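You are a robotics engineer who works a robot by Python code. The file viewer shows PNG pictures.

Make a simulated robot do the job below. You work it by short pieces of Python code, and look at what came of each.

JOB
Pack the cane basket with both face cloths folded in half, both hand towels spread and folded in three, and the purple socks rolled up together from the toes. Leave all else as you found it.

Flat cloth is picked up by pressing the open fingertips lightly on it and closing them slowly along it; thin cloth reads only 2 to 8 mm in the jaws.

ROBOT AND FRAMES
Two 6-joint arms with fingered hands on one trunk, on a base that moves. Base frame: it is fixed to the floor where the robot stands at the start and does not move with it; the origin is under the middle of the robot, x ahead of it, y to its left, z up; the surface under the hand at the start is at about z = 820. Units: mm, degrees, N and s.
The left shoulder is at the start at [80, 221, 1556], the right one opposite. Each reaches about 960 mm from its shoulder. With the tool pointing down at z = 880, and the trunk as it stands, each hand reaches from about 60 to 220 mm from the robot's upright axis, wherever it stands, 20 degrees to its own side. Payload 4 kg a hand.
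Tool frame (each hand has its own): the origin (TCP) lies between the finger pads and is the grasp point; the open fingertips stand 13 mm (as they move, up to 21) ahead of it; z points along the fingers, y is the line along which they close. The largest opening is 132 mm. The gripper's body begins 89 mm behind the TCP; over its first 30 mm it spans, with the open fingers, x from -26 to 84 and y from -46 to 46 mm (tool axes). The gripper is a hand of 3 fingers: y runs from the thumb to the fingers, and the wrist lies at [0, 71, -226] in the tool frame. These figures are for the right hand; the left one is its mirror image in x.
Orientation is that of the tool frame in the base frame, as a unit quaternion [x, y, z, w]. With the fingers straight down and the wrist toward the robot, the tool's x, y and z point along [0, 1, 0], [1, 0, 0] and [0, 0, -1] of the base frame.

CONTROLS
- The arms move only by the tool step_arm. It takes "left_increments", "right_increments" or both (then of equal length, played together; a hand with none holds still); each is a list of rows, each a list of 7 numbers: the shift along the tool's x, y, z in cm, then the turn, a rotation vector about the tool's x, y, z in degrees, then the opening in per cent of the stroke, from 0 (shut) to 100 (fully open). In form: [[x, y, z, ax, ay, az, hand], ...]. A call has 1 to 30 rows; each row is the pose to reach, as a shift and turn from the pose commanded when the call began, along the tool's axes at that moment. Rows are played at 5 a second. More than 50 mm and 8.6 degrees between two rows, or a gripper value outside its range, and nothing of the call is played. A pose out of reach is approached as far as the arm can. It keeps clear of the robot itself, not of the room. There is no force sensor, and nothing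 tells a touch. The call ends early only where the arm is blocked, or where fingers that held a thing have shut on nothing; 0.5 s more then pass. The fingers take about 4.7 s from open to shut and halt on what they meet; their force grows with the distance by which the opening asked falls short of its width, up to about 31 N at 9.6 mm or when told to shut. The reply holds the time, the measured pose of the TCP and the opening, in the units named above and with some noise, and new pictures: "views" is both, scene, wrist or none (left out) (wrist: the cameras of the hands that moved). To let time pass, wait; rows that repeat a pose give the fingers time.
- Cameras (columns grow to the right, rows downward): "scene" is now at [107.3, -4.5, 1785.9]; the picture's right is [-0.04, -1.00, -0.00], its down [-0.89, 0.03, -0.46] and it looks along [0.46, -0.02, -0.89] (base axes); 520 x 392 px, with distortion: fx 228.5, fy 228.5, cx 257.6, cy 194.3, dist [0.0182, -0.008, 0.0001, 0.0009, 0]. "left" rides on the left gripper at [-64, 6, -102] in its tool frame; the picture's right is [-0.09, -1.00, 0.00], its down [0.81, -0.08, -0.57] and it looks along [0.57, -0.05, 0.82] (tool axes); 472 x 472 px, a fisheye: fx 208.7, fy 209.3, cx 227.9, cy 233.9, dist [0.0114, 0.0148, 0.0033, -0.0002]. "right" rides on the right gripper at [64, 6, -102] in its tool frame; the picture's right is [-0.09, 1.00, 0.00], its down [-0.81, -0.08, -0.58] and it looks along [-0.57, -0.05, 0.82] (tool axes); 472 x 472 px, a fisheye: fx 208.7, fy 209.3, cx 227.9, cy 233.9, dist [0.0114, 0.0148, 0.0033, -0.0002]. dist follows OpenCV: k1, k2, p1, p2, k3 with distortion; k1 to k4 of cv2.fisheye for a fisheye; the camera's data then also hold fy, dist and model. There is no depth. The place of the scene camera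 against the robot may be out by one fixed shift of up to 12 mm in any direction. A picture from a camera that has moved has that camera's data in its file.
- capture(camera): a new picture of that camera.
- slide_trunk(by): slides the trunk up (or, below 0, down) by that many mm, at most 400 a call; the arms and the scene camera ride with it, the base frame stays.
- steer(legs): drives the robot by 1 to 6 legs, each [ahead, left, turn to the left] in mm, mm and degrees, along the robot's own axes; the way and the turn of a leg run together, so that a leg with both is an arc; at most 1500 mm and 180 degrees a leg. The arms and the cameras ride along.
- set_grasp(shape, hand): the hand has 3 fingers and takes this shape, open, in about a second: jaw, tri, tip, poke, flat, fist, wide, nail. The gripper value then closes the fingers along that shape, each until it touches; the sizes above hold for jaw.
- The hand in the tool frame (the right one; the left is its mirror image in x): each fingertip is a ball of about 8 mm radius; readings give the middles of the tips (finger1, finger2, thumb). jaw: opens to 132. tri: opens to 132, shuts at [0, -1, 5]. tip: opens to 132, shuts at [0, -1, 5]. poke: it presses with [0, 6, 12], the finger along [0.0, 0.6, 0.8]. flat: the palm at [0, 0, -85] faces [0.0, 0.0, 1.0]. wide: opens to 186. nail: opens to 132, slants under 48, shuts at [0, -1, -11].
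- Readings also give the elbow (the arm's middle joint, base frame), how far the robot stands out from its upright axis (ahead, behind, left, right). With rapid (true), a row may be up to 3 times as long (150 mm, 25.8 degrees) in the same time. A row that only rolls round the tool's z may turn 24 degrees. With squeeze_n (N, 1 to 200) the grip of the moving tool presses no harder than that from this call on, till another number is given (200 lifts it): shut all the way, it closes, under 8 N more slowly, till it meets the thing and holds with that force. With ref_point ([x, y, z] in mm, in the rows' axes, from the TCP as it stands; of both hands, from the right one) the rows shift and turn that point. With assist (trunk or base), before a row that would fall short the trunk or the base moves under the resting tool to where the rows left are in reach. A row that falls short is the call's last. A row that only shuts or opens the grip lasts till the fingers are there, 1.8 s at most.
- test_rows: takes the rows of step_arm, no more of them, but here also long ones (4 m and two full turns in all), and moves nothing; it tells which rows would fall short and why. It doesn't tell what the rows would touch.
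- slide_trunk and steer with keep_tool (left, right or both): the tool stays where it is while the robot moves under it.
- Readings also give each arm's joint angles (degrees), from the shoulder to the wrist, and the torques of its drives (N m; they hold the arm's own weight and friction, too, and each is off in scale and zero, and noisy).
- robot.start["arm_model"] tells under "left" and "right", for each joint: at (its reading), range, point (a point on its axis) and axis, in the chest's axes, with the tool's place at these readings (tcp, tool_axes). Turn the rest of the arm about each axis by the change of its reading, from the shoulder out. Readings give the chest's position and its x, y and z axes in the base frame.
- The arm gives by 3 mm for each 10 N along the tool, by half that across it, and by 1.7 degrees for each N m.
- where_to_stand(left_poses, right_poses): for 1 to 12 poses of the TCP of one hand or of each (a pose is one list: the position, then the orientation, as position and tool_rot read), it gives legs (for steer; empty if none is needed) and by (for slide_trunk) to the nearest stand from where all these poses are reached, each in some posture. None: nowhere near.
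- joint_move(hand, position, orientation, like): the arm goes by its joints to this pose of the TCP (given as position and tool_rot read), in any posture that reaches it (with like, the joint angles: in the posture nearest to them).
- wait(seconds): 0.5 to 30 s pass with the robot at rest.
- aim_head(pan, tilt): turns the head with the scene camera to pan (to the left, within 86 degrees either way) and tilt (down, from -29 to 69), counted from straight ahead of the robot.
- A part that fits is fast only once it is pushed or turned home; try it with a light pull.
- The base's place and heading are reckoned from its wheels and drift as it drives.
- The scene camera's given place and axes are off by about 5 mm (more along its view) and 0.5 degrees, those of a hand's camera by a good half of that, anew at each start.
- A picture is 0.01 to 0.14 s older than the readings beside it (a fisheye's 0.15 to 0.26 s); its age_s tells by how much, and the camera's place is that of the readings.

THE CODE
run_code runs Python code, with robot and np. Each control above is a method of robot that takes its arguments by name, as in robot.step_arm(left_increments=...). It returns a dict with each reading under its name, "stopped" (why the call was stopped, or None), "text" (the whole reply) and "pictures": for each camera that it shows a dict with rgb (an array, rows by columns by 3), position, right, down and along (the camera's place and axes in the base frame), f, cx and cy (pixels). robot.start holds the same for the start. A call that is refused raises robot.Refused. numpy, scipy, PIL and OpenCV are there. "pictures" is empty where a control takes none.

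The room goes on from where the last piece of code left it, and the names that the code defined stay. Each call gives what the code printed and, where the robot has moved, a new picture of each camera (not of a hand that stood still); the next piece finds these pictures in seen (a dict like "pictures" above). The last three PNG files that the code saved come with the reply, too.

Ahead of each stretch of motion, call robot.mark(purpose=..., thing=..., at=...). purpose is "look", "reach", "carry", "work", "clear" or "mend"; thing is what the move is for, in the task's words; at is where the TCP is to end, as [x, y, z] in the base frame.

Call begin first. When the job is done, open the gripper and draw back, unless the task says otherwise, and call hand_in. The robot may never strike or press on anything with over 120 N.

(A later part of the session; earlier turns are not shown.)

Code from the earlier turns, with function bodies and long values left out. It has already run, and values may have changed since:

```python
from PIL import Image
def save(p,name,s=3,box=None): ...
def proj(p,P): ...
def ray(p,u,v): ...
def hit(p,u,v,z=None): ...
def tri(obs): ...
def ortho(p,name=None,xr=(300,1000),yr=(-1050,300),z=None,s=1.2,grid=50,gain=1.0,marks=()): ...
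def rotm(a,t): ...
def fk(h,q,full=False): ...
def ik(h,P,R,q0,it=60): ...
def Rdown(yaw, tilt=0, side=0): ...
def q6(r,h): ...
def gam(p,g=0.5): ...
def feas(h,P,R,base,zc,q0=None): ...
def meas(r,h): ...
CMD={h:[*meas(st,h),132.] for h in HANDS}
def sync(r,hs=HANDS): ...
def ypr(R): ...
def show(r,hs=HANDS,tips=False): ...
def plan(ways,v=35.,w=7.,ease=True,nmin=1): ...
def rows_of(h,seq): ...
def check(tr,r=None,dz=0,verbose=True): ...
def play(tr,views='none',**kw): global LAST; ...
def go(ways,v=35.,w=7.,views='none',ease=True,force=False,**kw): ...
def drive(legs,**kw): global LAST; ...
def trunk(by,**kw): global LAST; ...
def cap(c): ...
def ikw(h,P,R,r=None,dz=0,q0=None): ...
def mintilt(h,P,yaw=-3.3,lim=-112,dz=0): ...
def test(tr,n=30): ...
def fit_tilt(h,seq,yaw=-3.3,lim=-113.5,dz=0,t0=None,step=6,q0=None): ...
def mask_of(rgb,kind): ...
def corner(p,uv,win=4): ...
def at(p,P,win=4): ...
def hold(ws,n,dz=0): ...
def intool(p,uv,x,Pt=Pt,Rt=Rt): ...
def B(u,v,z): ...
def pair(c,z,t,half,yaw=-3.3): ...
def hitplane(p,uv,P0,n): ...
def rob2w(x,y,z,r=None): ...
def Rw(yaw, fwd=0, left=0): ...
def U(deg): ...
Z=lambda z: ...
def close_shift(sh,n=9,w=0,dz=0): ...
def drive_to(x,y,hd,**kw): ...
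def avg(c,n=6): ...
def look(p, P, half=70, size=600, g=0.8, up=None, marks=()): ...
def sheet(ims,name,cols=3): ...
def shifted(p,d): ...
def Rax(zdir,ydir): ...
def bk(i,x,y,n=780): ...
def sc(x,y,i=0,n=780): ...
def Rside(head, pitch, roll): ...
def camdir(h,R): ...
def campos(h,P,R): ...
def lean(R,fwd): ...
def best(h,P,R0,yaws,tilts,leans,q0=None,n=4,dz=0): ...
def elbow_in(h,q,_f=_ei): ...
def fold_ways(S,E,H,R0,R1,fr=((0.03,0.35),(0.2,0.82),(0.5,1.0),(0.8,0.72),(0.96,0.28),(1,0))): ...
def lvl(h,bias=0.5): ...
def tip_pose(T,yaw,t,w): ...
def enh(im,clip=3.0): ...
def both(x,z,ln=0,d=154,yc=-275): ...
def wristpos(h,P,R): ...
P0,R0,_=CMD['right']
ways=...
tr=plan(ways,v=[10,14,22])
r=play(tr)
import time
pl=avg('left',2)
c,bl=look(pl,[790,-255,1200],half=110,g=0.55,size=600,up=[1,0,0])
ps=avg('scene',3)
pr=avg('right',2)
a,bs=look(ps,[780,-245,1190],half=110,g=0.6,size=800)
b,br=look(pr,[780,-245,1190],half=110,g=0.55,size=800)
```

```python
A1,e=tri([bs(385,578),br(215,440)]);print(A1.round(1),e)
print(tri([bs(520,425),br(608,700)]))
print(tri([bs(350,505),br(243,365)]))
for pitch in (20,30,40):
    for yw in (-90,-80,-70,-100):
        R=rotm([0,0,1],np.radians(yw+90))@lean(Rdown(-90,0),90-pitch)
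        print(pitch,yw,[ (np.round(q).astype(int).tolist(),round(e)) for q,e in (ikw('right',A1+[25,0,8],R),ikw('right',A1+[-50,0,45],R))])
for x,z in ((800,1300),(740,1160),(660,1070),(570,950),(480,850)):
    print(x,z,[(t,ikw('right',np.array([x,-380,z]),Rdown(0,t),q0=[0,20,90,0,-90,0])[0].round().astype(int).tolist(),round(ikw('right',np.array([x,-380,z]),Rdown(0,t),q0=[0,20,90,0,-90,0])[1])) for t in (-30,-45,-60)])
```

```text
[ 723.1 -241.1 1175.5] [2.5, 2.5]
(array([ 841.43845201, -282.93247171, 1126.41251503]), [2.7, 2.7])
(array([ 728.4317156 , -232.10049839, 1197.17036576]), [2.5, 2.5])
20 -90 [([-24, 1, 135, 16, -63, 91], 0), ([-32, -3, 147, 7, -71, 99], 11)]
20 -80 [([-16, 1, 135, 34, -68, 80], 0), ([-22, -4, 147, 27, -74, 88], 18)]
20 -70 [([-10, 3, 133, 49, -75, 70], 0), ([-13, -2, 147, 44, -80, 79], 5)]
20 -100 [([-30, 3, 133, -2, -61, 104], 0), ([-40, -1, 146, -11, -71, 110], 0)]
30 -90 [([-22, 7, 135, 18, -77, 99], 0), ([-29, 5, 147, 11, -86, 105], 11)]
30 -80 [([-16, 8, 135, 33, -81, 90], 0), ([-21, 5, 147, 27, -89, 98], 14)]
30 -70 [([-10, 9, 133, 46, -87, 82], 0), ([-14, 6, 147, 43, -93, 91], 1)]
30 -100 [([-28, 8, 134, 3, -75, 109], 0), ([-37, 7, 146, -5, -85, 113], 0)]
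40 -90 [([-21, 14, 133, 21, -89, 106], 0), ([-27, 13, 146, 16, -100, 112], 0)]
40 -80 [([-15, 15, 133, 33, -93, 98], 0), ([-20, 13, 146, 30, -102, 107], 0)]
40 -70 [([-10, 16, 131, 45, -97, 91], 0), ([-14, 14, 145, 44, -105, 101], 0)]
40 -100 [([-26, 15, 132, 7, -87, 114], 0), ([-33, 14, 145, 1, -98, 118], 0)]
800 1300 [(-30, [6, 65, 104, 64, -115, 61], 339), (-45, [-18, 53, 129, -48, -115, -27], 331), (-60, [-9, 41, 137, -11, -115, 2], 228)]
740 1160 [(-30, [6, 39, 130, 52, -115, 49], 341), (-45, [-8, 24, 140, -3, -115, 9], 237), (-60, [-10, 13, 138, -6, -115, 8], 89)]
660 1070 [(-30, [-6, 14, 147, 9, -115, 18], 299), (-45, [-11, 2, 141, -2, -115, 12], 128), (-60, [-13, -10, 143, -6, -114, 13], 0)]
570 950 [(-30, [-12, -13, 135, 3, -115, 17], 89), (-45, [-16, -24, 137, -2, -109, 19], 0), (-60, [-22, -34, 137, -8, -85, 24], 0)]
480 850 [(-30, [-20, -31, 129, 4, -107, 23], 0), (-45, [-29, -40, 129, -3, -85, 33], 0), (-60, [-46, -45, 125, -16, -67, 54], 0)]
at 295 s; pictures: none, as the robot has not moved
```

```python
def Rpt(head,pitch,roll=0):
    # right hand: fingers along heading/pitch(down); roll 0: fingers on the right, thumb on the left; roll 90: fingers on top
    R=rotm([0,0,1],np.radians(head))@lean(Rdown(-90,0),90-pitch)
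    return R@rotm([0,0,1],np.radians(-roll))
print(Rpt(0,20,90).round(2),Rdown(0,-70).round(2))
RG=Rpt(-8,22);PG=np.array([748,-243,1188.])
ways={'right':[([745,-390,1225],lean(Rdown(-95,25),10),52),([706,-290,1204],Rpt(-6,32),44),([706,-238,1203],RG,42)]}
tr=plan(ways,v=[30,30,20],w=8);check(tr);print(test(tr))
for h,x,z in (('c',800,1290),('c',740,1160),('c',660,1070),('c',570,950),('c',480,850)):
    for az in (0,15,30):
        out=[]
        for pitch in (0,15,30,45):
            q,e=ikw('right',np.array([x,-385,z]),Rpt(az,pitch,90),q0=[-10,10,130,0,-90,10])
            if e<1: out.append((pitch,q.round().astype(int).tolist()))
        print(x,z,az,out)
```

```text
[[ 0.    0.34  0.94]
 [ 1.   -0.    0.  ]
 [ 0.    0.94 -0.34]] [[ 0.    0.34  0.94]
 [ 1.    0.    0.  ]
 [ 0.    0.94 -0.34]]
right rows 19 maxerr 0 at 0 qmin [-34, 1, 77, -3, -111, 104] qmax [22, 43, 146, 98, -69, 163] maxdq 12.0
every row is in reach
right fingertips at the last pose, as now bent (base frame): [[709.0, -278.0, 1212.0], [700.0, -277.0, 1190.0], [715.0, -197.0, 1201.0]]
800 1290 0 [(0, [-9, 17, 139, -9, -106, 5])]
800 1290 15 [(0, [2, 17, 138, 11, -106, -6])]
800 1290 30 [(0, [11, 19, 134, 29, -107, -17])]
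740 1160 0 [(0, [-11, -9, 139, -11, -81, 11]), (15, [-10, 1, 140, -8, -107, 8])]
740 1160 15 [(0, [1, -9, 140, 10, -81, -10]), (15, [0, 1, 141, 7, -107, -8])]
740 1160 30 [(0, [12, -5, 136, 29, -88, -29]), (15, [9, 4, 137, 21, -110, -23])]
660 1070 0 [(0, [-18, -29, 138, -18, -61, 22]), (15, [-15, -21, 143, -10, -88, 15]), (30, [-12, -10, 143, -6, -113, 12])]
660 1070 15 [(0, [1, -30, 138, 11, -59, -14]), (15, [-1, -22, 143, 6, -87, -10]), (30, [-3, -10, 143, 3, -113, -8])]
660 1070 30 [(0, [16, -25, 135, 33, -72, -42]), (15, [12, -18, 140, 21, -93, -32])]
570 950 0 [(0, [-35, -42, 123, -41, -45, 58]), (15, [-28, -40, 132, -19, -62, 35]), (30, [-21, -34, 137, -8, -85, 23]), (45, [-15, -24, 138, -2, -109, 17])]
570 950 15 [(0, [-1, -45, 124, 16, -31, -21]), (15, [-4, -42, 133, 6, -56, -10]), (30, [-6, -35, 138, 2, -83, -6]), (45, [-7, -24, 138, 0, -109, -5])]
570 950 30 [(0, [25, -40, 122, 46, -57, -70]), (15, [17, -38, 131, 25, -68, -48]), (30, [8, -32, 136, 11, -87, -34]), (45, [0, -23, 137, 2, -110, -26])]
480 850 0 [(0, [-91, -42, 105, -52, -76, 114]), (15, [-69, -46, 116, -37, -64, 87]), (30, [-44, -45, 125, -16, -66, 52]), (45, [-28, -40, 129, -3, -85, 31])]
480 850 15 [(0, [-64, -49, 106, -65, -42, 98]), (15, [-23, -51, 117, -12, -32, 19]), (30, [-17, -48, 125, -2, -57, 6]), (45, [-15, -42, 130, 0, -83, 3])]
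480 850 30 [(0, [65, -43, 105, 53, -74, -114]), (15, [39, -47, 117, 37, -60, -83]), (30, [13, -46, 125, 14, -64, -45]), (45, [-2, -41, 129, 2, -84, -25])]
at 295 s; pictures: scene
```

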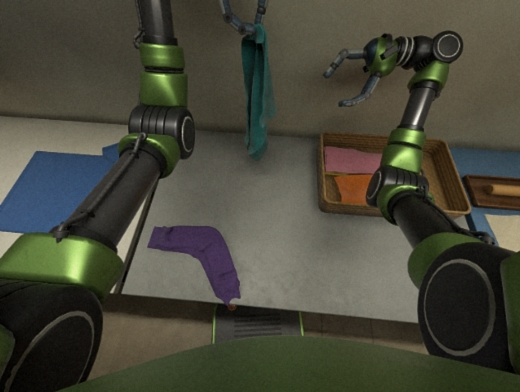

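```python
robot.mark(purpose='mend',thing='teal hand towel',at=PG.tolist())
ways={'right':[([755,-395,1205],lean(Rdown(-95,25),10),52),([720,-300,1156],Rpt(-6,30),44),([720,-243,1150],RG,42)]}
tr=plan(ways,v=[30,30,20],w=8);check(tr)
r=play(tr);show(r,tips=True)
ps=avg('scene',3);pr=avg('right',3)
a,bs=look(ps,[750,-245,1185],half=110,g=0.6,size=800)
b,br=look(pr,[750,-245,1185],half=80,g=0.55,size=800,marks=[A1,PG])
Image.fromarray(np.hstack([a,b])).save('a.png')
```

```text
right rows 19 maxerr 0 at 0 qmin [-31, -4, 77, 0, -111, 99] qmax [22, 44, 141, 98, -58, 163] maxdq 11.0
t 300.1 stopped None base [169.8, -233.2, 3.0] chest z 1414.9
  left [ 799.3 -216.3 1377.6] d [-0.7  1.7 -0.4] (np.float64(106.2), [-0.15, -0.44, -0.89]) w 14.0 q [-8, 64, 82, 69, -107, 161] [[-12.0, 9.5, 2.5], [11.8, 9.9, 3.1], [0.0, -8.6, 0.1]]
  right [ 720.2 -242.8 1149.7] d [ 0.2  0.2 -0.3] (np.float64(-98.0), [0.92, -0.13, -0.38]) w 43.0 q [-32, -4, 136, -1, -58, 105] [[12.1, 30.2, 4.4], [-12.0, 29.4, 4.8], [0.8, -30.5, 4.1]]
at 300 s; pictures: scene, right, a.png
```

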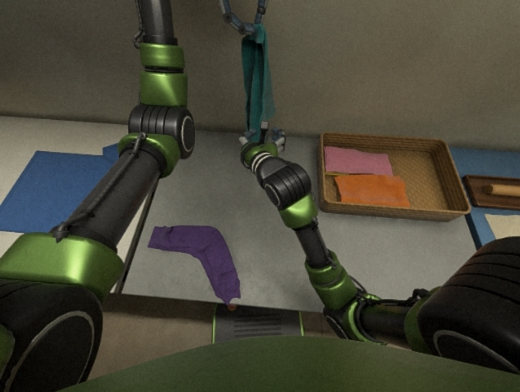

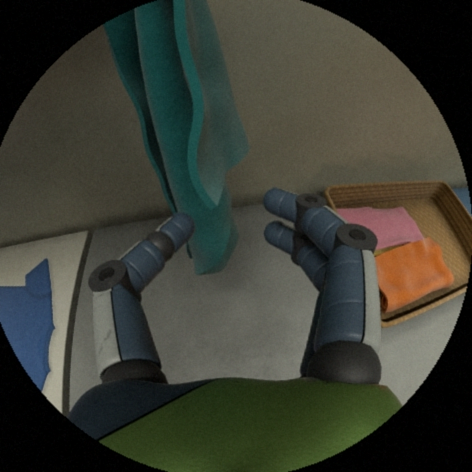

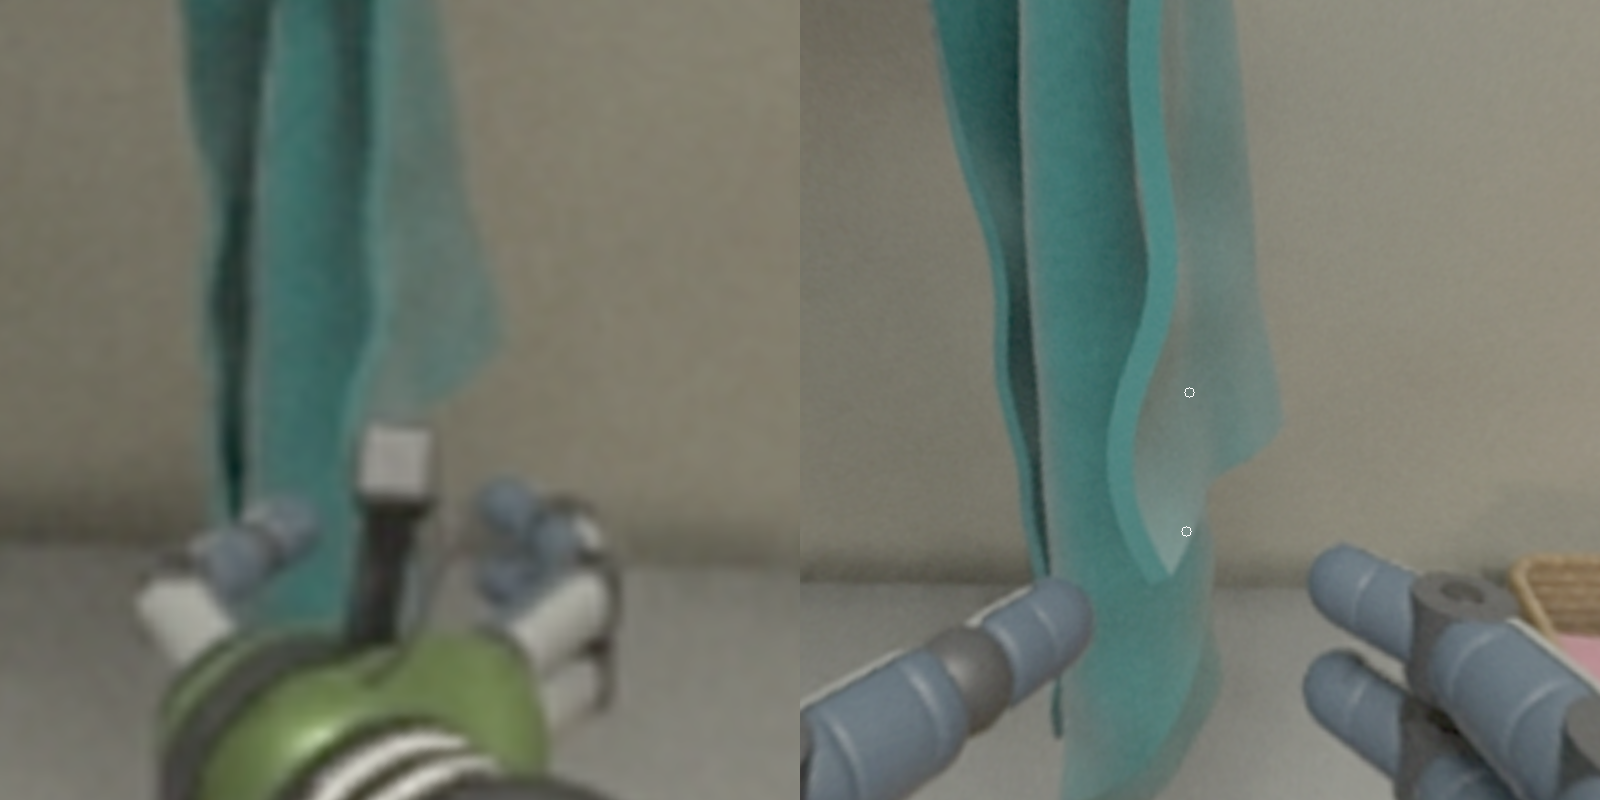

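```python
PG=np.array([743,-239,1184.])
tr=plan({'right':[(PG,RG,36)]},v=14)
for k in range(1,8): tr['right'].append((PG,RG,36*(1-k/7)))
r=play(tr);show(r,tips=True)
ps=avg('scene',3);pr=avg('right',3)
a,bs=look(ps,[750,-245,1185],half=110,g=0.6,size=800)
b,br=look(pr,[750,-240,1185],half=70,g=0.55,size=800)
Image.fromarray(np.hstack([a,b])).save('a.png')
```

```text
t 304.4 stopped None base [169.8, -233.2, 3.0] chest z 1414.9
  left [ 799.3 -216.2 1377.6] d [-0.7  1.8 -0.4] (np.float64(106.2), [-0.15, -0.44, -0.89]) w 14.0 q [-8, 64, 82, 69, -107, 161] [[-12.0, 9.5, 2.5], [11.8, 9.9, 3.1], [0.0, -8.6, 0.1]]
  right [ 743.3 -238.9 1183.4] d [ 0.3  0.1 -0.6] (np.float64(-98.0), [0.92, -0.13, -0.38]) w 8.8 q [-30, 3, 135, 1, -64, 104] [[11.9, 8.6, 3.4], [-11.5, 7.7, 2.6], [-0.1, -5.2, -0.1]]
at 304 s; pictures: scene, right, a.png
```

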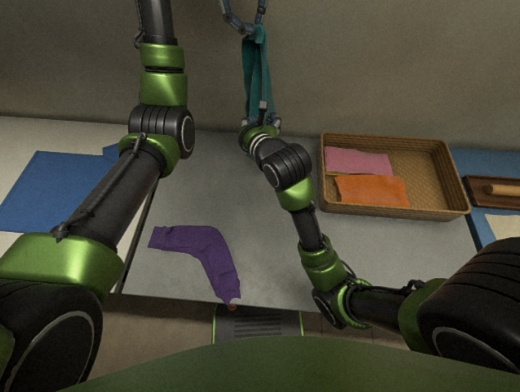

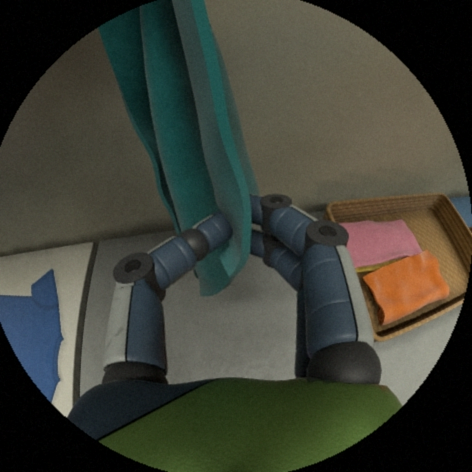

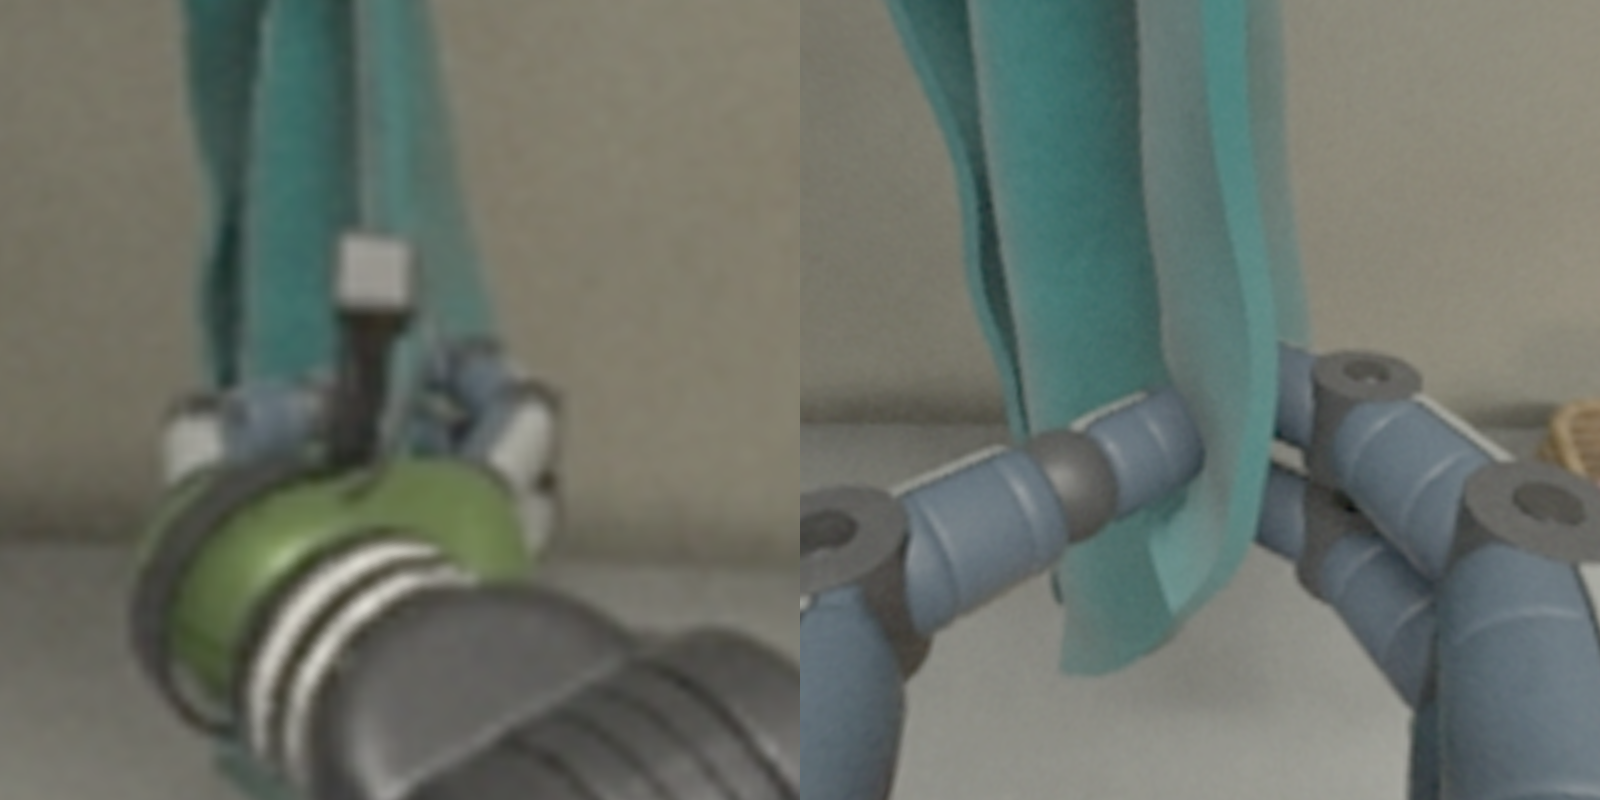

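```python
robot.mark(purpose='work',thing='teal hand towel',at=[872,-292,1290])
ways={'left':[([825,-208,1360],lean(Rdown(99,20),-8)),([852,-199,1322],lean(Rdown(97,15),-2)),([872,-194,1290],lean(Rdown(95,12),0))],
      'right':[([782,-292,1190],Rpt(-3,14,28)),([838,-362,1222],Rpt(4,6,62)),([872,-388,1290],Rpt(10,2,90))]}
tr=plan(ways,v=26,w=8);check(tr)
print([round(np.linalg.norm(a[0]-b[0])) for a,b in zip(tr['left'],tr['right'])])
r=play(tr);show(r)
time.sleep(2)
ps=avg('scene',4);pl=avg('left',2);pr=avg('right',2)
a,bs=look(ps,[890,-290,1100],half=300,g=0.6,size=800)
b,br=look(pl,[890,-290,1150],half=220,g=0.55,size=800,up=[1,0,0])
Image.fromarray(np.hstack([a,b])).save('a.png')
```

```text
left rows 14 maxerr 0 at 0 qmin [-9, 65, 69, 54, -109, 131] qmax [-8, 66, 80, 68, -107, 159] maxdq 2.0
right rows 14 maxerr 0 at 13 qmin [-28, 3, 125, 4, -102, -3] qmax [0, 25, 134, 18, -65, 99] maxdq 10.0
[202, 200, 198, 196, 194, 193, 192, 192, 192, 191, 190, 190, 192, 194]
t 307.9 stopped None base [169.8, -233.2, 3.0] chest z 1414.9
  left [ 871.3 -193.4 1289.4] d [-0.7  0.6 -0.6] (np.float64(94.9), [0.02, -0.21, -0.98]) w 13.9 q [-9, 64, 71, 55, -109, 132] 
  right [ 872.  -387.6 1289.4] d [ 0.   0.4 -0.6] (np.float64(8.3), [0.98, 0.17, -0.03]) w 8.5 q [-1, 24, 127, 5, -103, -3]
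at 311 s; pictures: scene, right, left, a.png
```

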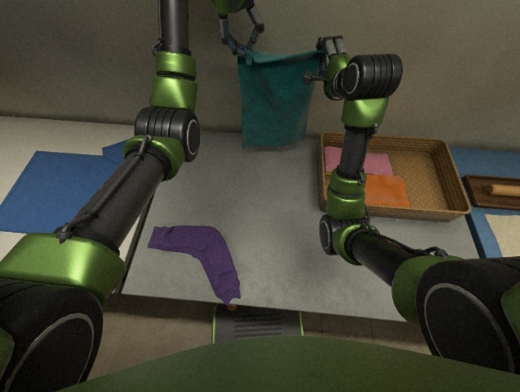

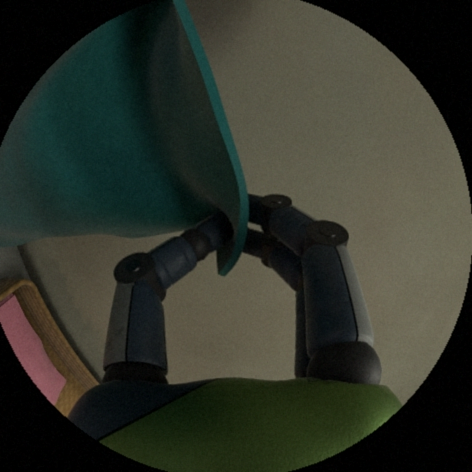

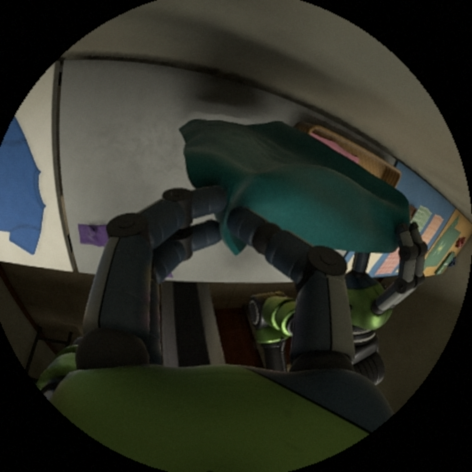

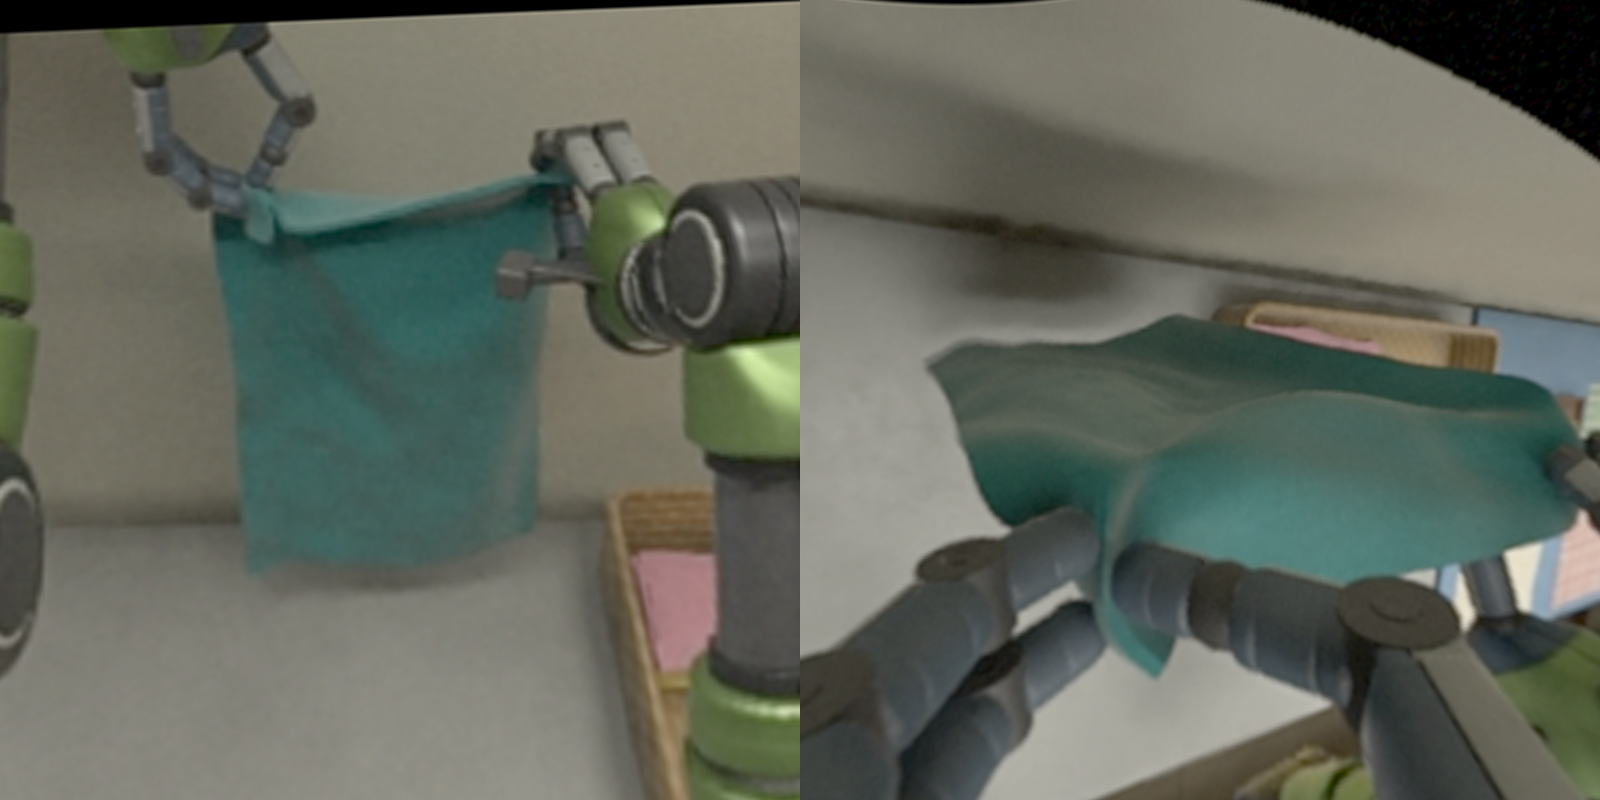

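```python
robot.mark(purpose='work',thing='teal hand towel',at=[470,-292,845])
prof=[(852,1236,4,10),(795,1170,12,7),(708,1078,22,4),(600,967,36,2),(515,882,46,0),(470,845,50,0)]
ways={'left':[([x,-193,z-1],Rdown(92,t)) for x,z,p,t in prof],'right':[([x,-389,z+1],Rpt(8,p,90)) for x,z,p,t in prof]}
tr=plan(ways,v=[24,30,34,34,30,20],w=8);check(tr);print(test(tr)[:60])
r=play(tr);show(r)
ps=avg('scene',4);pl=avg('left',2);pr=avg('right',2)
ortho(shifted(dict(ps,rgb=gam(ps,0.7)),[-7,-5,0]),'a.png',xr=(380,980),yr=(-520,-40),z=825,s=1.7,grid=50)
```

```text
left rows 23 maxerr 0 at 1 qmin [-29, -19, 70, 35, -112, 118] qmax [-9, 63, 119, 54, -80, 131] maxdq 5.0
right rows 23 maxerr 0 at 0 qmin [-19, -40, 126, -1, -103, -3] qmax [-1, 24, 139, 5, -90, 14] maxdq 4.0
every row is in reach
left fingertips at the last pose, as n
t 317.4 stopped None base [169.8, -233.2, 3.0] chest z 1414.9
  left [ 470.4 -193.2  843.2] d [ 0.4 -0.2 -0.8] (np.float64(92.1), [0.0, -0.01, -1.0]) w 13.8 q [-29, -19, 119, 35, -80, 118] 
  right [ 469.6 -388.9  846. ] d [-0.4  0.1  0. ] (np.float64(8.1), [0.64, 0.09, -0.77]) w 8.5 q [-20, -40, 130, 0, -90, 15]
at 317 s; pictures: scene, right, left, a.png
```

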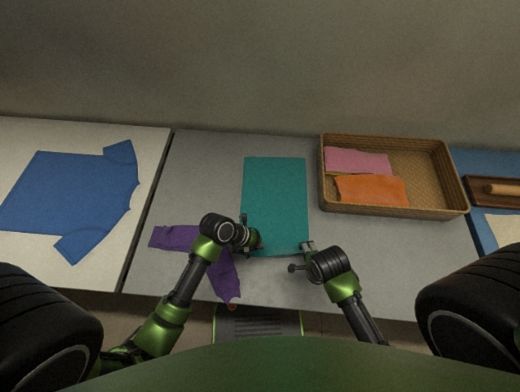

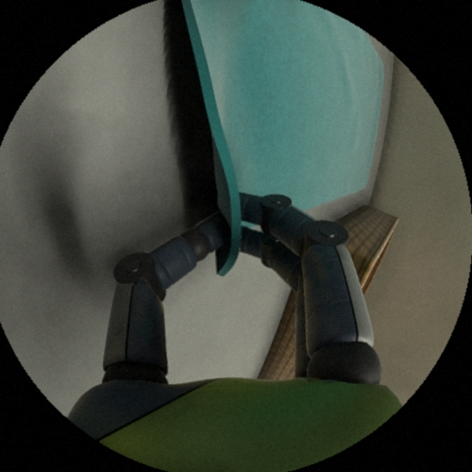

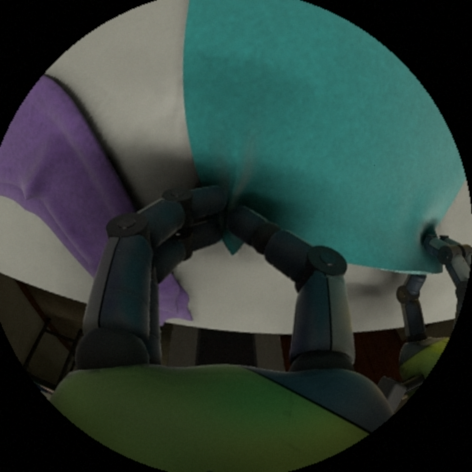

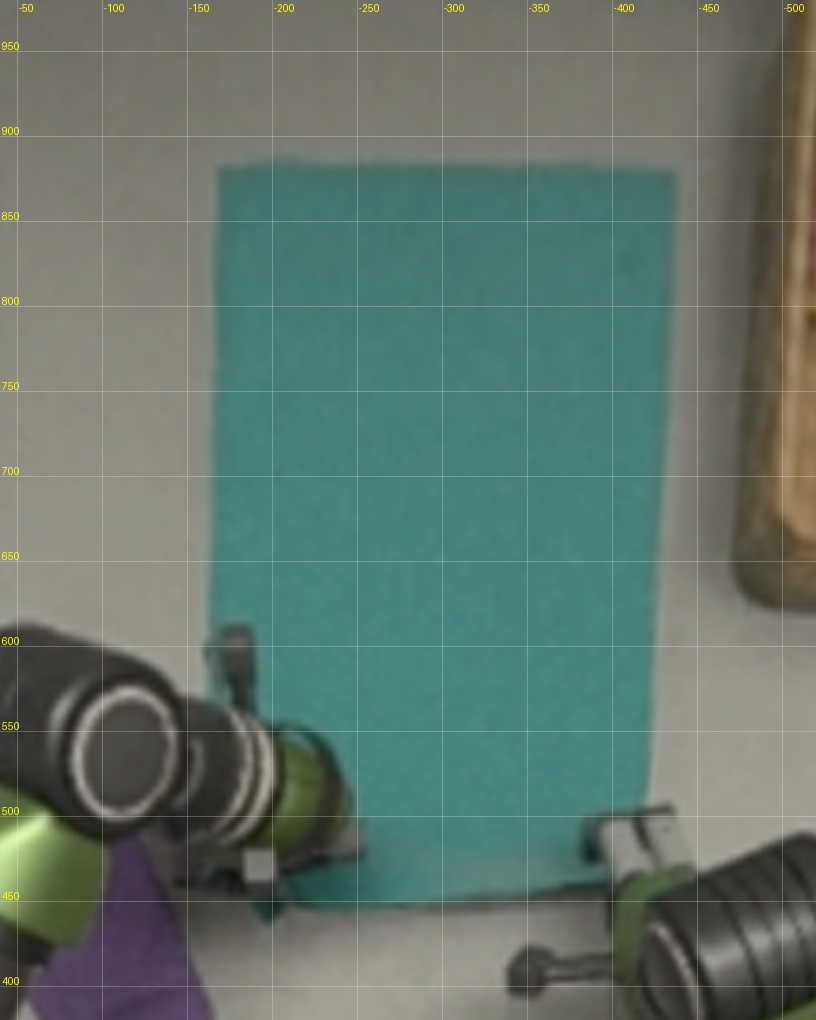

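```python
pl=avg('left',4)
ortho(dict(pl,rgb=gam(pl,0.6)),'a.png',xr=(400,760),yr=(-480,-100),z=825,s=2.2,grid=20)
for x,z in ((520,905),(575,925),(640,900),(682,852)):
    out=[]
    for p in range(50,100,5):
      for az in (0,10,20):
       for ro in (90,80,70):
        q,e=ikw('right',np.array([x,-400,z]),Rpt(az,p,ro))
        if e<1 and abs(q[4])<113.5: out.append((p,az,ro,q.round().astype(int).tolist()))
    print(x,z,out[-4:])
print(best('left',np.array([670,-204,850]),lean(Rdown(90,10),-35),[90],[0,10,20],[-20,-30,-40],n=9))
```

```text
520 905 [(55, 10, 80, [-4, -28, 135, 7, -112, 8]), (55, 10, 70, [-1, -28, 135, 13, -111, 14]), (55, 20, 90, [-4, -27, 135, -1, -112, -13]), (55, 20, 80, [-1, -27, 134, 5, -113, -6])]
575 925 [(50, 10, 80, [-2, -21, 133, 7, -112, 6]), (50, 10, 70, [1, -21, 132, 14, -111, 13]), (50, 20, 90, [-2, -21, 132, 0, -112, -15]), (50, 20, 80, [1, -20, 132, 7, -113, -8])]
640 900 [(50, 20, 90, [-1, -11, 120, 0, -109, -16]), (50, 20, 80, [2, -11, 120, 7, -111, -9]), (50, 20, 70, [4, -11, 119, 13, -112, -1]), (55, 0, 70, [-2, -9, 120, 14, -112, 26])]
682 852 [(60, 10, 90, [-3, 0, 103, -1, -113, -4]), (60, 10, 80, [-1, 0, 103, 6, -113, 4]), (60, 10, 70, [0, 0, 103, 13, -112, 13]), (60, 20, 90, [-2, 0, 103, -3, -113, -16])]
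[(5, 90, 10, -40, [-12, 38, 35, 56, -98, 113]), (5, 90, 10, -30, [-12, 29, 55, 55, -98, 114]), (11, 90, 0, -40, [-15, 43, 29, 48, -98, 113]), (11, 90, 0, -30, [-16, 31, 53, 46, -100, 116]), (11, 90, 20, -40, [-8, 34, 39, 64, -97, 113]), (11, 90, 20, -30, [-8, 26, 56, 63, -96, 112]), (15, 90, 10, -20, [-13, 22, 69, 53, -96, 112]), (18, 90, 0, -20, [-17, 24, 68, 44, -97, 115]), (18, 90, 20, -20, [-9, 20, 68, 62, -94, 109])]
at 317 s; pictures: a.png
```

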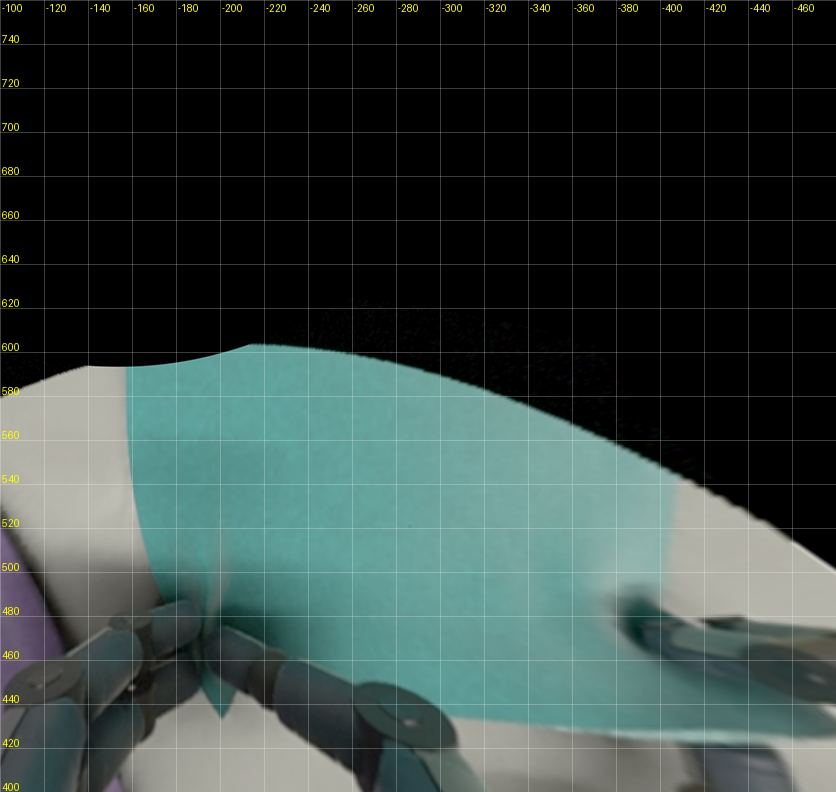

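```python
robot.mark(purpose='work',thing='teal hand towel',at=[678,-302,855])
L=[([476,-194,872],Rdown(92,2)),([512,-196,912],lean(Rdown(91,4),-6)),([572,-199,926],lean(Rdown(90,7),-16)),([632,-202,903],lean(Rdown(89,10),-28)),([668,-204,866],lean(Rdown(88,10),-36))]
Rr=[([476,-389.5,874],Rpt(7,50,90)),([513,-392,914],Rpt(5,50,90)),([575,-395,927],Rpt(3,49,89)),([638,-398,900],Rpt(1,53,88)),([676,-400,853],Rpt(0,59,86))]
tr=plan({'left':L,'right':Rr},v=[16,22,24,22,16],w=6);print(check(tr))
r=go({'left':L,'right':Rr},v=[16,22,24,22,16],w=6);show(r)
ps=avg('scene',4);pl=avg('left',2);pr=avg('right',2)
a=ortho(shifted(dict(ps,rgb=gam(ps,0.7)),[-7,-5,0]),'a.png',xr=(500,920),yr=(-500,-100),z=828,s=2,grid=50)
sheet([look(pl,[670,-230,845],half=100,g=0.55,size=700)[0],look(pr,[670,-400,845],half=70,g=0.55,size=700)[0]],'b.png',2)
```

```text
left rows 16 maxerr 0 at 1 qmin [-28, -18, 48, 36, -105, 116] qmax [-12, 33, 122, 57, -82, 127] maxdq 9.0
right rows 16 maxerr 0 at 1 qmin [-18, -39, 105, 0, -113, 10] qmax [-4, -2, 137, 4, -91, 14] maxdq 4.0
True
t 321.1 stopped None base [169.8, -233.2, 3.0] chest z 1415.0
  left [ 668.8 -204.   865.5] d [ 0.8  0.  -0.5] (np.float64(94.3), [-0.58, -0.17, -0.8]) w 13.7 q [-12, 31, 52, 57, -102, 117] 
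  right [ 675.9 -399.7  853. ] d [-0.1  0.3  0. ] (np.float64(-4.4), [0.52, -0.0, -0.86]) w 8.5 q [-5, -3, 107, 4, -112, 12]
at 321 s; pictures: scene, right, left, a.png, b.png
```

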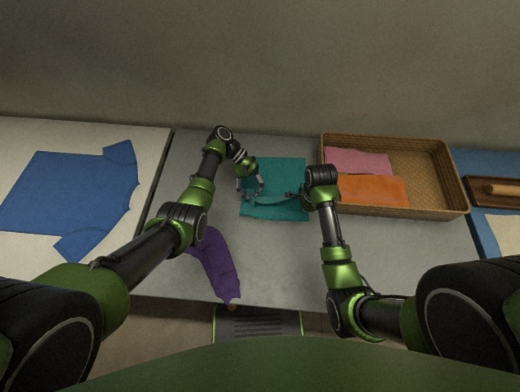

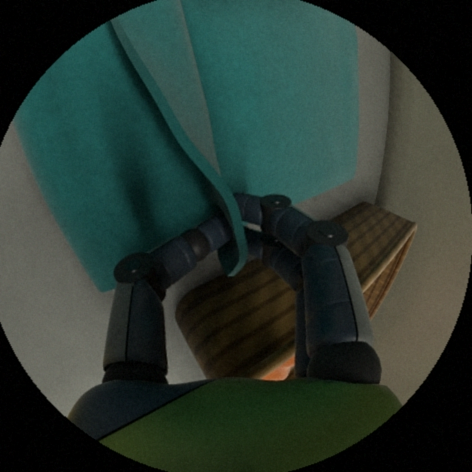

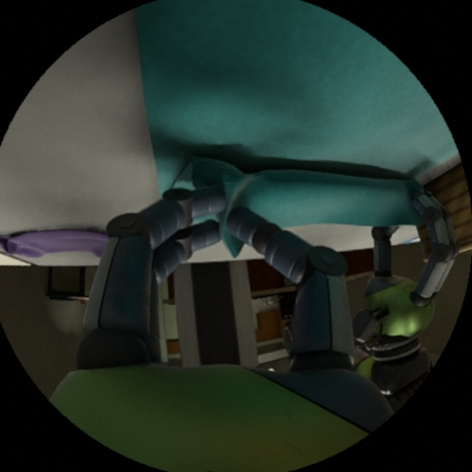

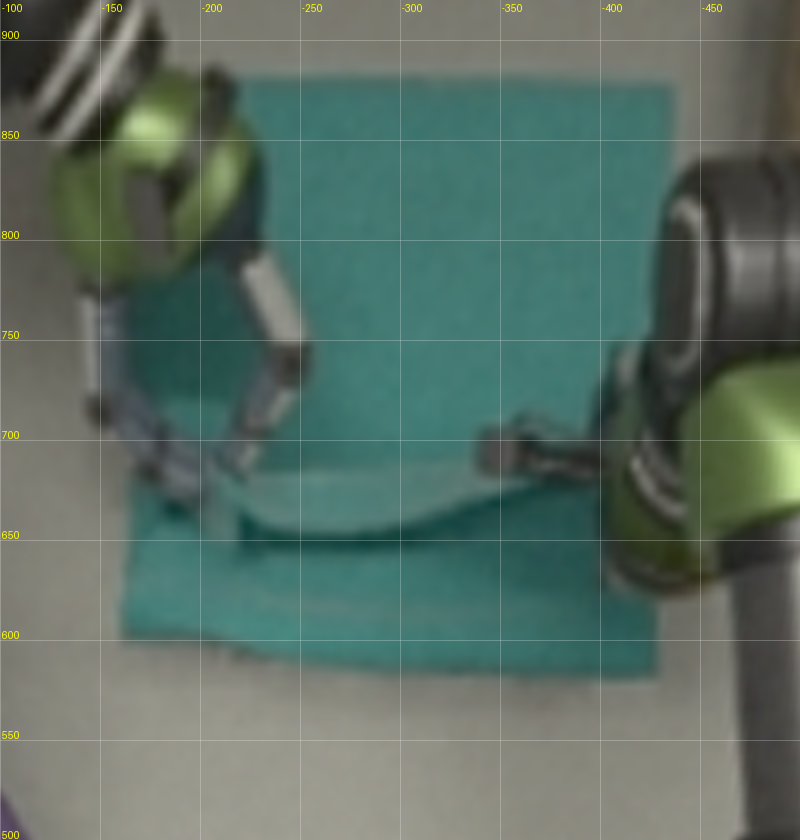

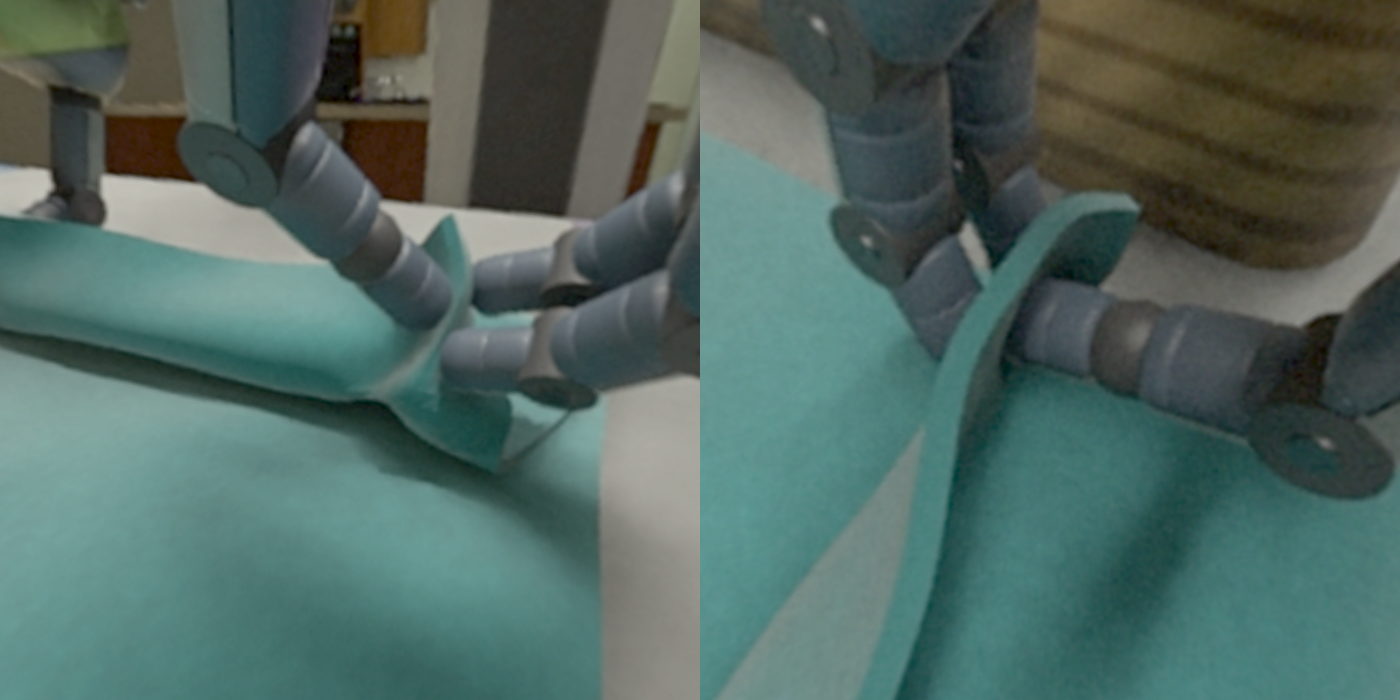

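```python
robot.mark(purpose='clear',thing='teal hand towel',at=[745,-300,880])
RLc=CMD['left'][1];RRc=CMD['right'][1]
L=[([654,-203,864],RLc,0),([656,-203,865],RLc,16),([672,-201,866],RLc,34),([715,-199,874],lean(Rdown(88,8),-28),44),([750,-199,900],lean(Rdown(88,6),-20),46)]
Rr=[([676,-400,851],RRc,0),([680,-400,853],RRc,14),([700,-401,857],RRc,26),([735,-401,859],Rpt(0,59,80),30),([765,-396,890],Rpt(0,57,66),38)]
r=go({'left':L,'right':Rr},v=[10,10,12,16,20],w=6);show(r)
ps=avg('scene',4);pl=avg('left',3);pr=avg('right',3)
a=ortho(shifted(dict(ps,rgb=gam(ps,0.7)),[-7,-5,0]),'a.png',xr=(500,920),yr=(-500,-100),z=828,s=2,grid=50)
sheet([look(pl,[680,-260,835],half=130,g=0.55,size=700)[0],look(pr,[680,-330,835],half=120,g=0.55,size=700)[0]],'b.png',2)
```

```text
t 325.5 stopped None base [169.8, -233.2, 3.0] chest z 1414.9
  left [ 750.8 -199.1  899.2] d [ 0.8 -0.1 -0.8] (np.float64(90.2), [-0.34, -0.11, -0.93]) w 45.4 q [-12, 36, 55, 50, -99, 110] 
  right [ 764.7 -396.   889.1] d [-0.3  0.  -0.9] (np.float64(-27.7), [0.54, 0.0, -0.84]) w 36.0 q [0, 9, 98, 16, -110, 28]
at 325 s; pictures: scene, right, left, a.png, b.png
```

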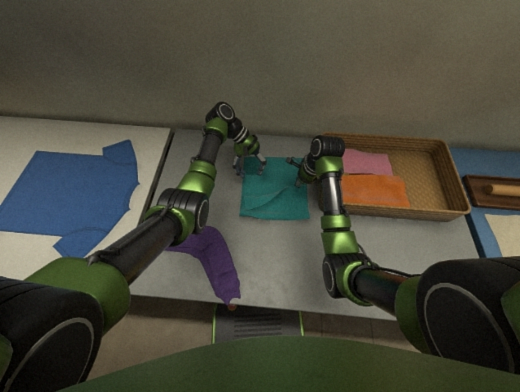

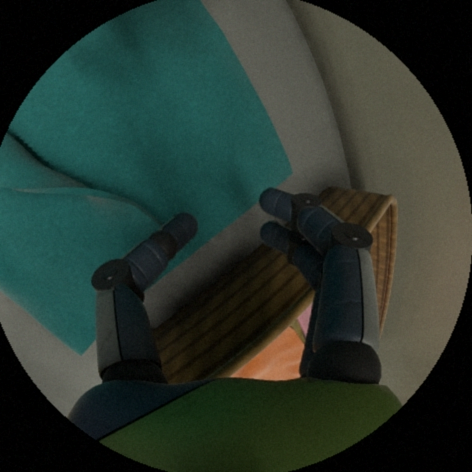

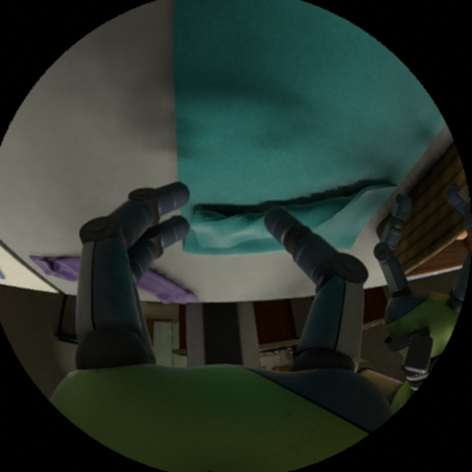

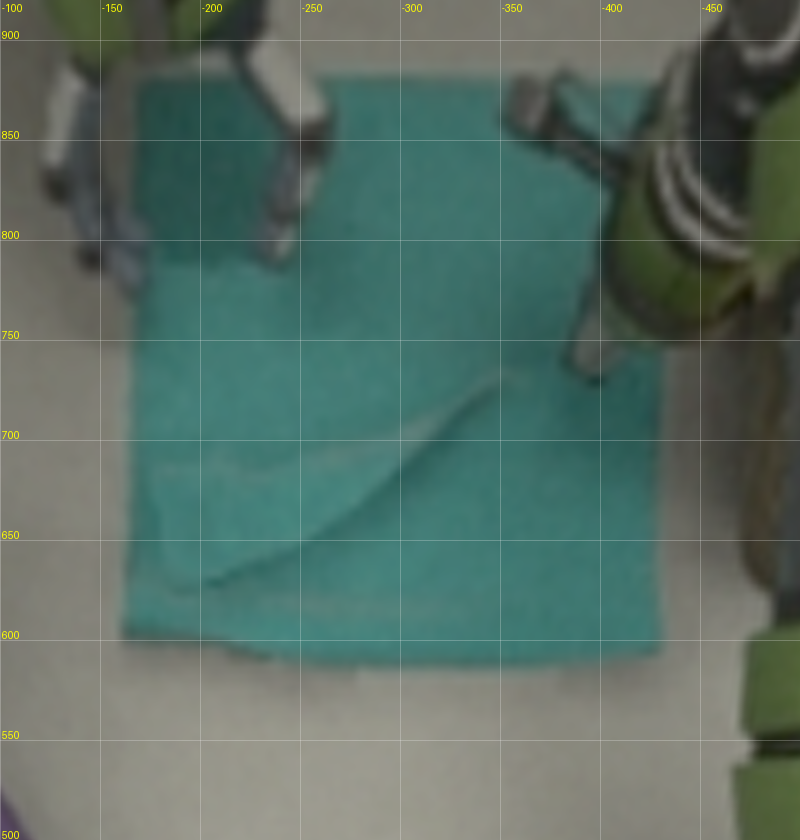

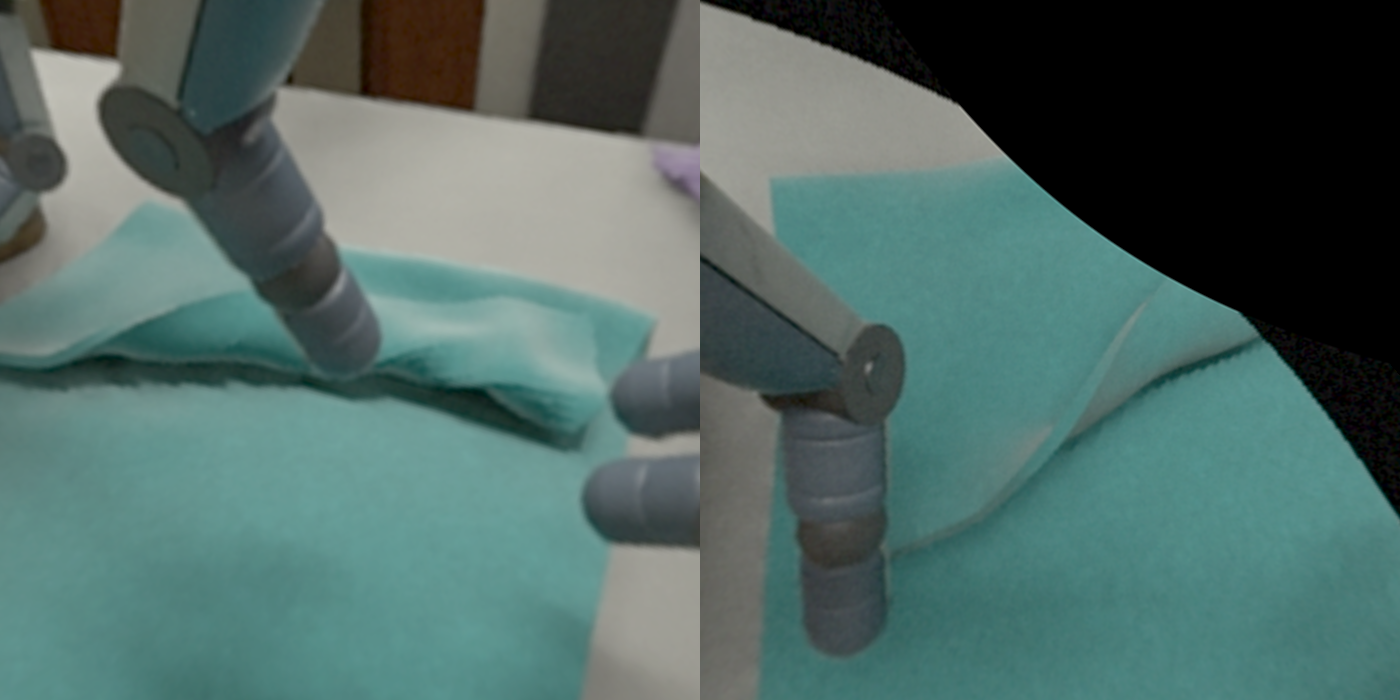

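```python
def tp(T,R,w): return (np.array(T,float)-R@np.array([0,-(w/2+9.5),4.3]),R,w)
Rs=Rpt(25,54,86)
Rr=[tp([690,-372,872],Rpt(10,54,78),50),tp([652,-335,852],Rpt(22,54,86),58),tp([657,-296,841],Rs,60),tp([671,-248,840.5],Rs,60),tp([700,-210,841],Rpt(20,54,86),60),tp([742,-198,846],Rpt(14,54,86),60),tp([760,-225,885],Rpt(10,54,70),56)]
PLpre=np.array([858,-200,900.])
L=[([800,-180,915],lean(Rdown(88,4),-10),46),([850,-165,915],Rdown(88,0),46)]+[(None,None,None)]*5
tr=plan({'left':L,'right':Rr},v=[26,22,16,16,16,16,22],w=7);check(tr);print(test(tr)[:300])
print([np.round(x[0]) for x in Rr])
```

```text
left rows 22 maxerr 0 at 1 qmin [-12, 37, 49, 40, -98, 96] qmax [-11, 43, 54, 49, -88, 109] maxdq 3.0
right rows 22 maxerr 0 at 21 qmin [-26, -2, 82, 2, -113, -4] qmax [-1, 19, 109, 15, -103, 31] maxdq 6.0
every row is in reach
left fingertips at the last pose, as now bent (base frame): [[863.0, -134.0, 910.0], [839.0, -134.0, 910.0], [849.0, -197.0, 911.0]]
right fingertips at the last pose, as now bent (base frame): [[813.0, -226.0, 921.0], [811.0, -249.0, 916.0], [767.0, -227.0, 890.0]]
[array([ 716., -375.,  895.]), array([ 679., -327.,  878.]), array([ 685., -286.,  868.]), array([ 699., -238.,  867.]), array([ 729., -203.,  868.]), array([ 771., -194.,  873.]), array([ 788., -233.,  909.])]
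at 325 s; pictures: scene
```

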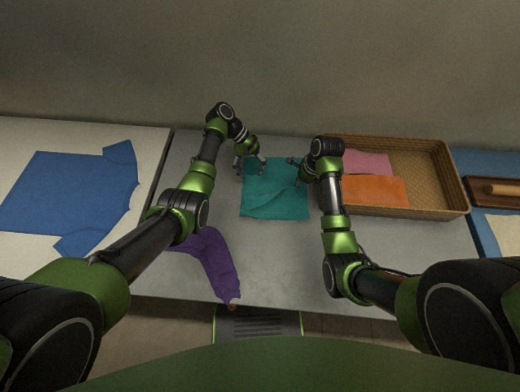

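```python
robot.mark(purpose='mend',thing='teal hand towel',at=[788,-233,909])
L=[([800,-178,915],lean(Rdown(88,4),-10),46),([858,-155,915],Rdown(88,0),46)]+[(None,None,None)]*5
r=go({'left':L,'right':Rr},v=[26,22,16,16,16,16,22],w=7);show(r)
ps=avg('scene',4);pl=avg('left',3);pr=avg('right',3)
a=ortho(dict(pl,rgb=gam(pl,0.6)),'a.png',xr=(560,920),yr=(-460,-100),z=826,s=2.4,grid=20)
sheet([look(pl,[680,-260,835],half=130,g=0.55,size=700)[0],look(pr,[720,-250,835],half=120,g=0.55,size=700)[0]],'b.png',2)
```

```text
t 330.4 stopped None base [169.8, -233.2, 3.0] chest z 1414.9
  left [ 858.4 -154.6  915. ] d [0.4 0.4 0. ] (np.float64(88.1), [-0.0, -0.0, -1.0]) w 45.4 q [-10, 43, 50, 40, -89, 95] 
  right [ 787.1 -232.7  908.2] d [-0.7  0.4 -1. ] (np.float64(-14.0), [0.58, 0.1, -0.81]) w 56.4 q [-19, 17, 90, 13, -106, 31]
at 330 s; pictures: scene, right, left, a.png, b.png
```

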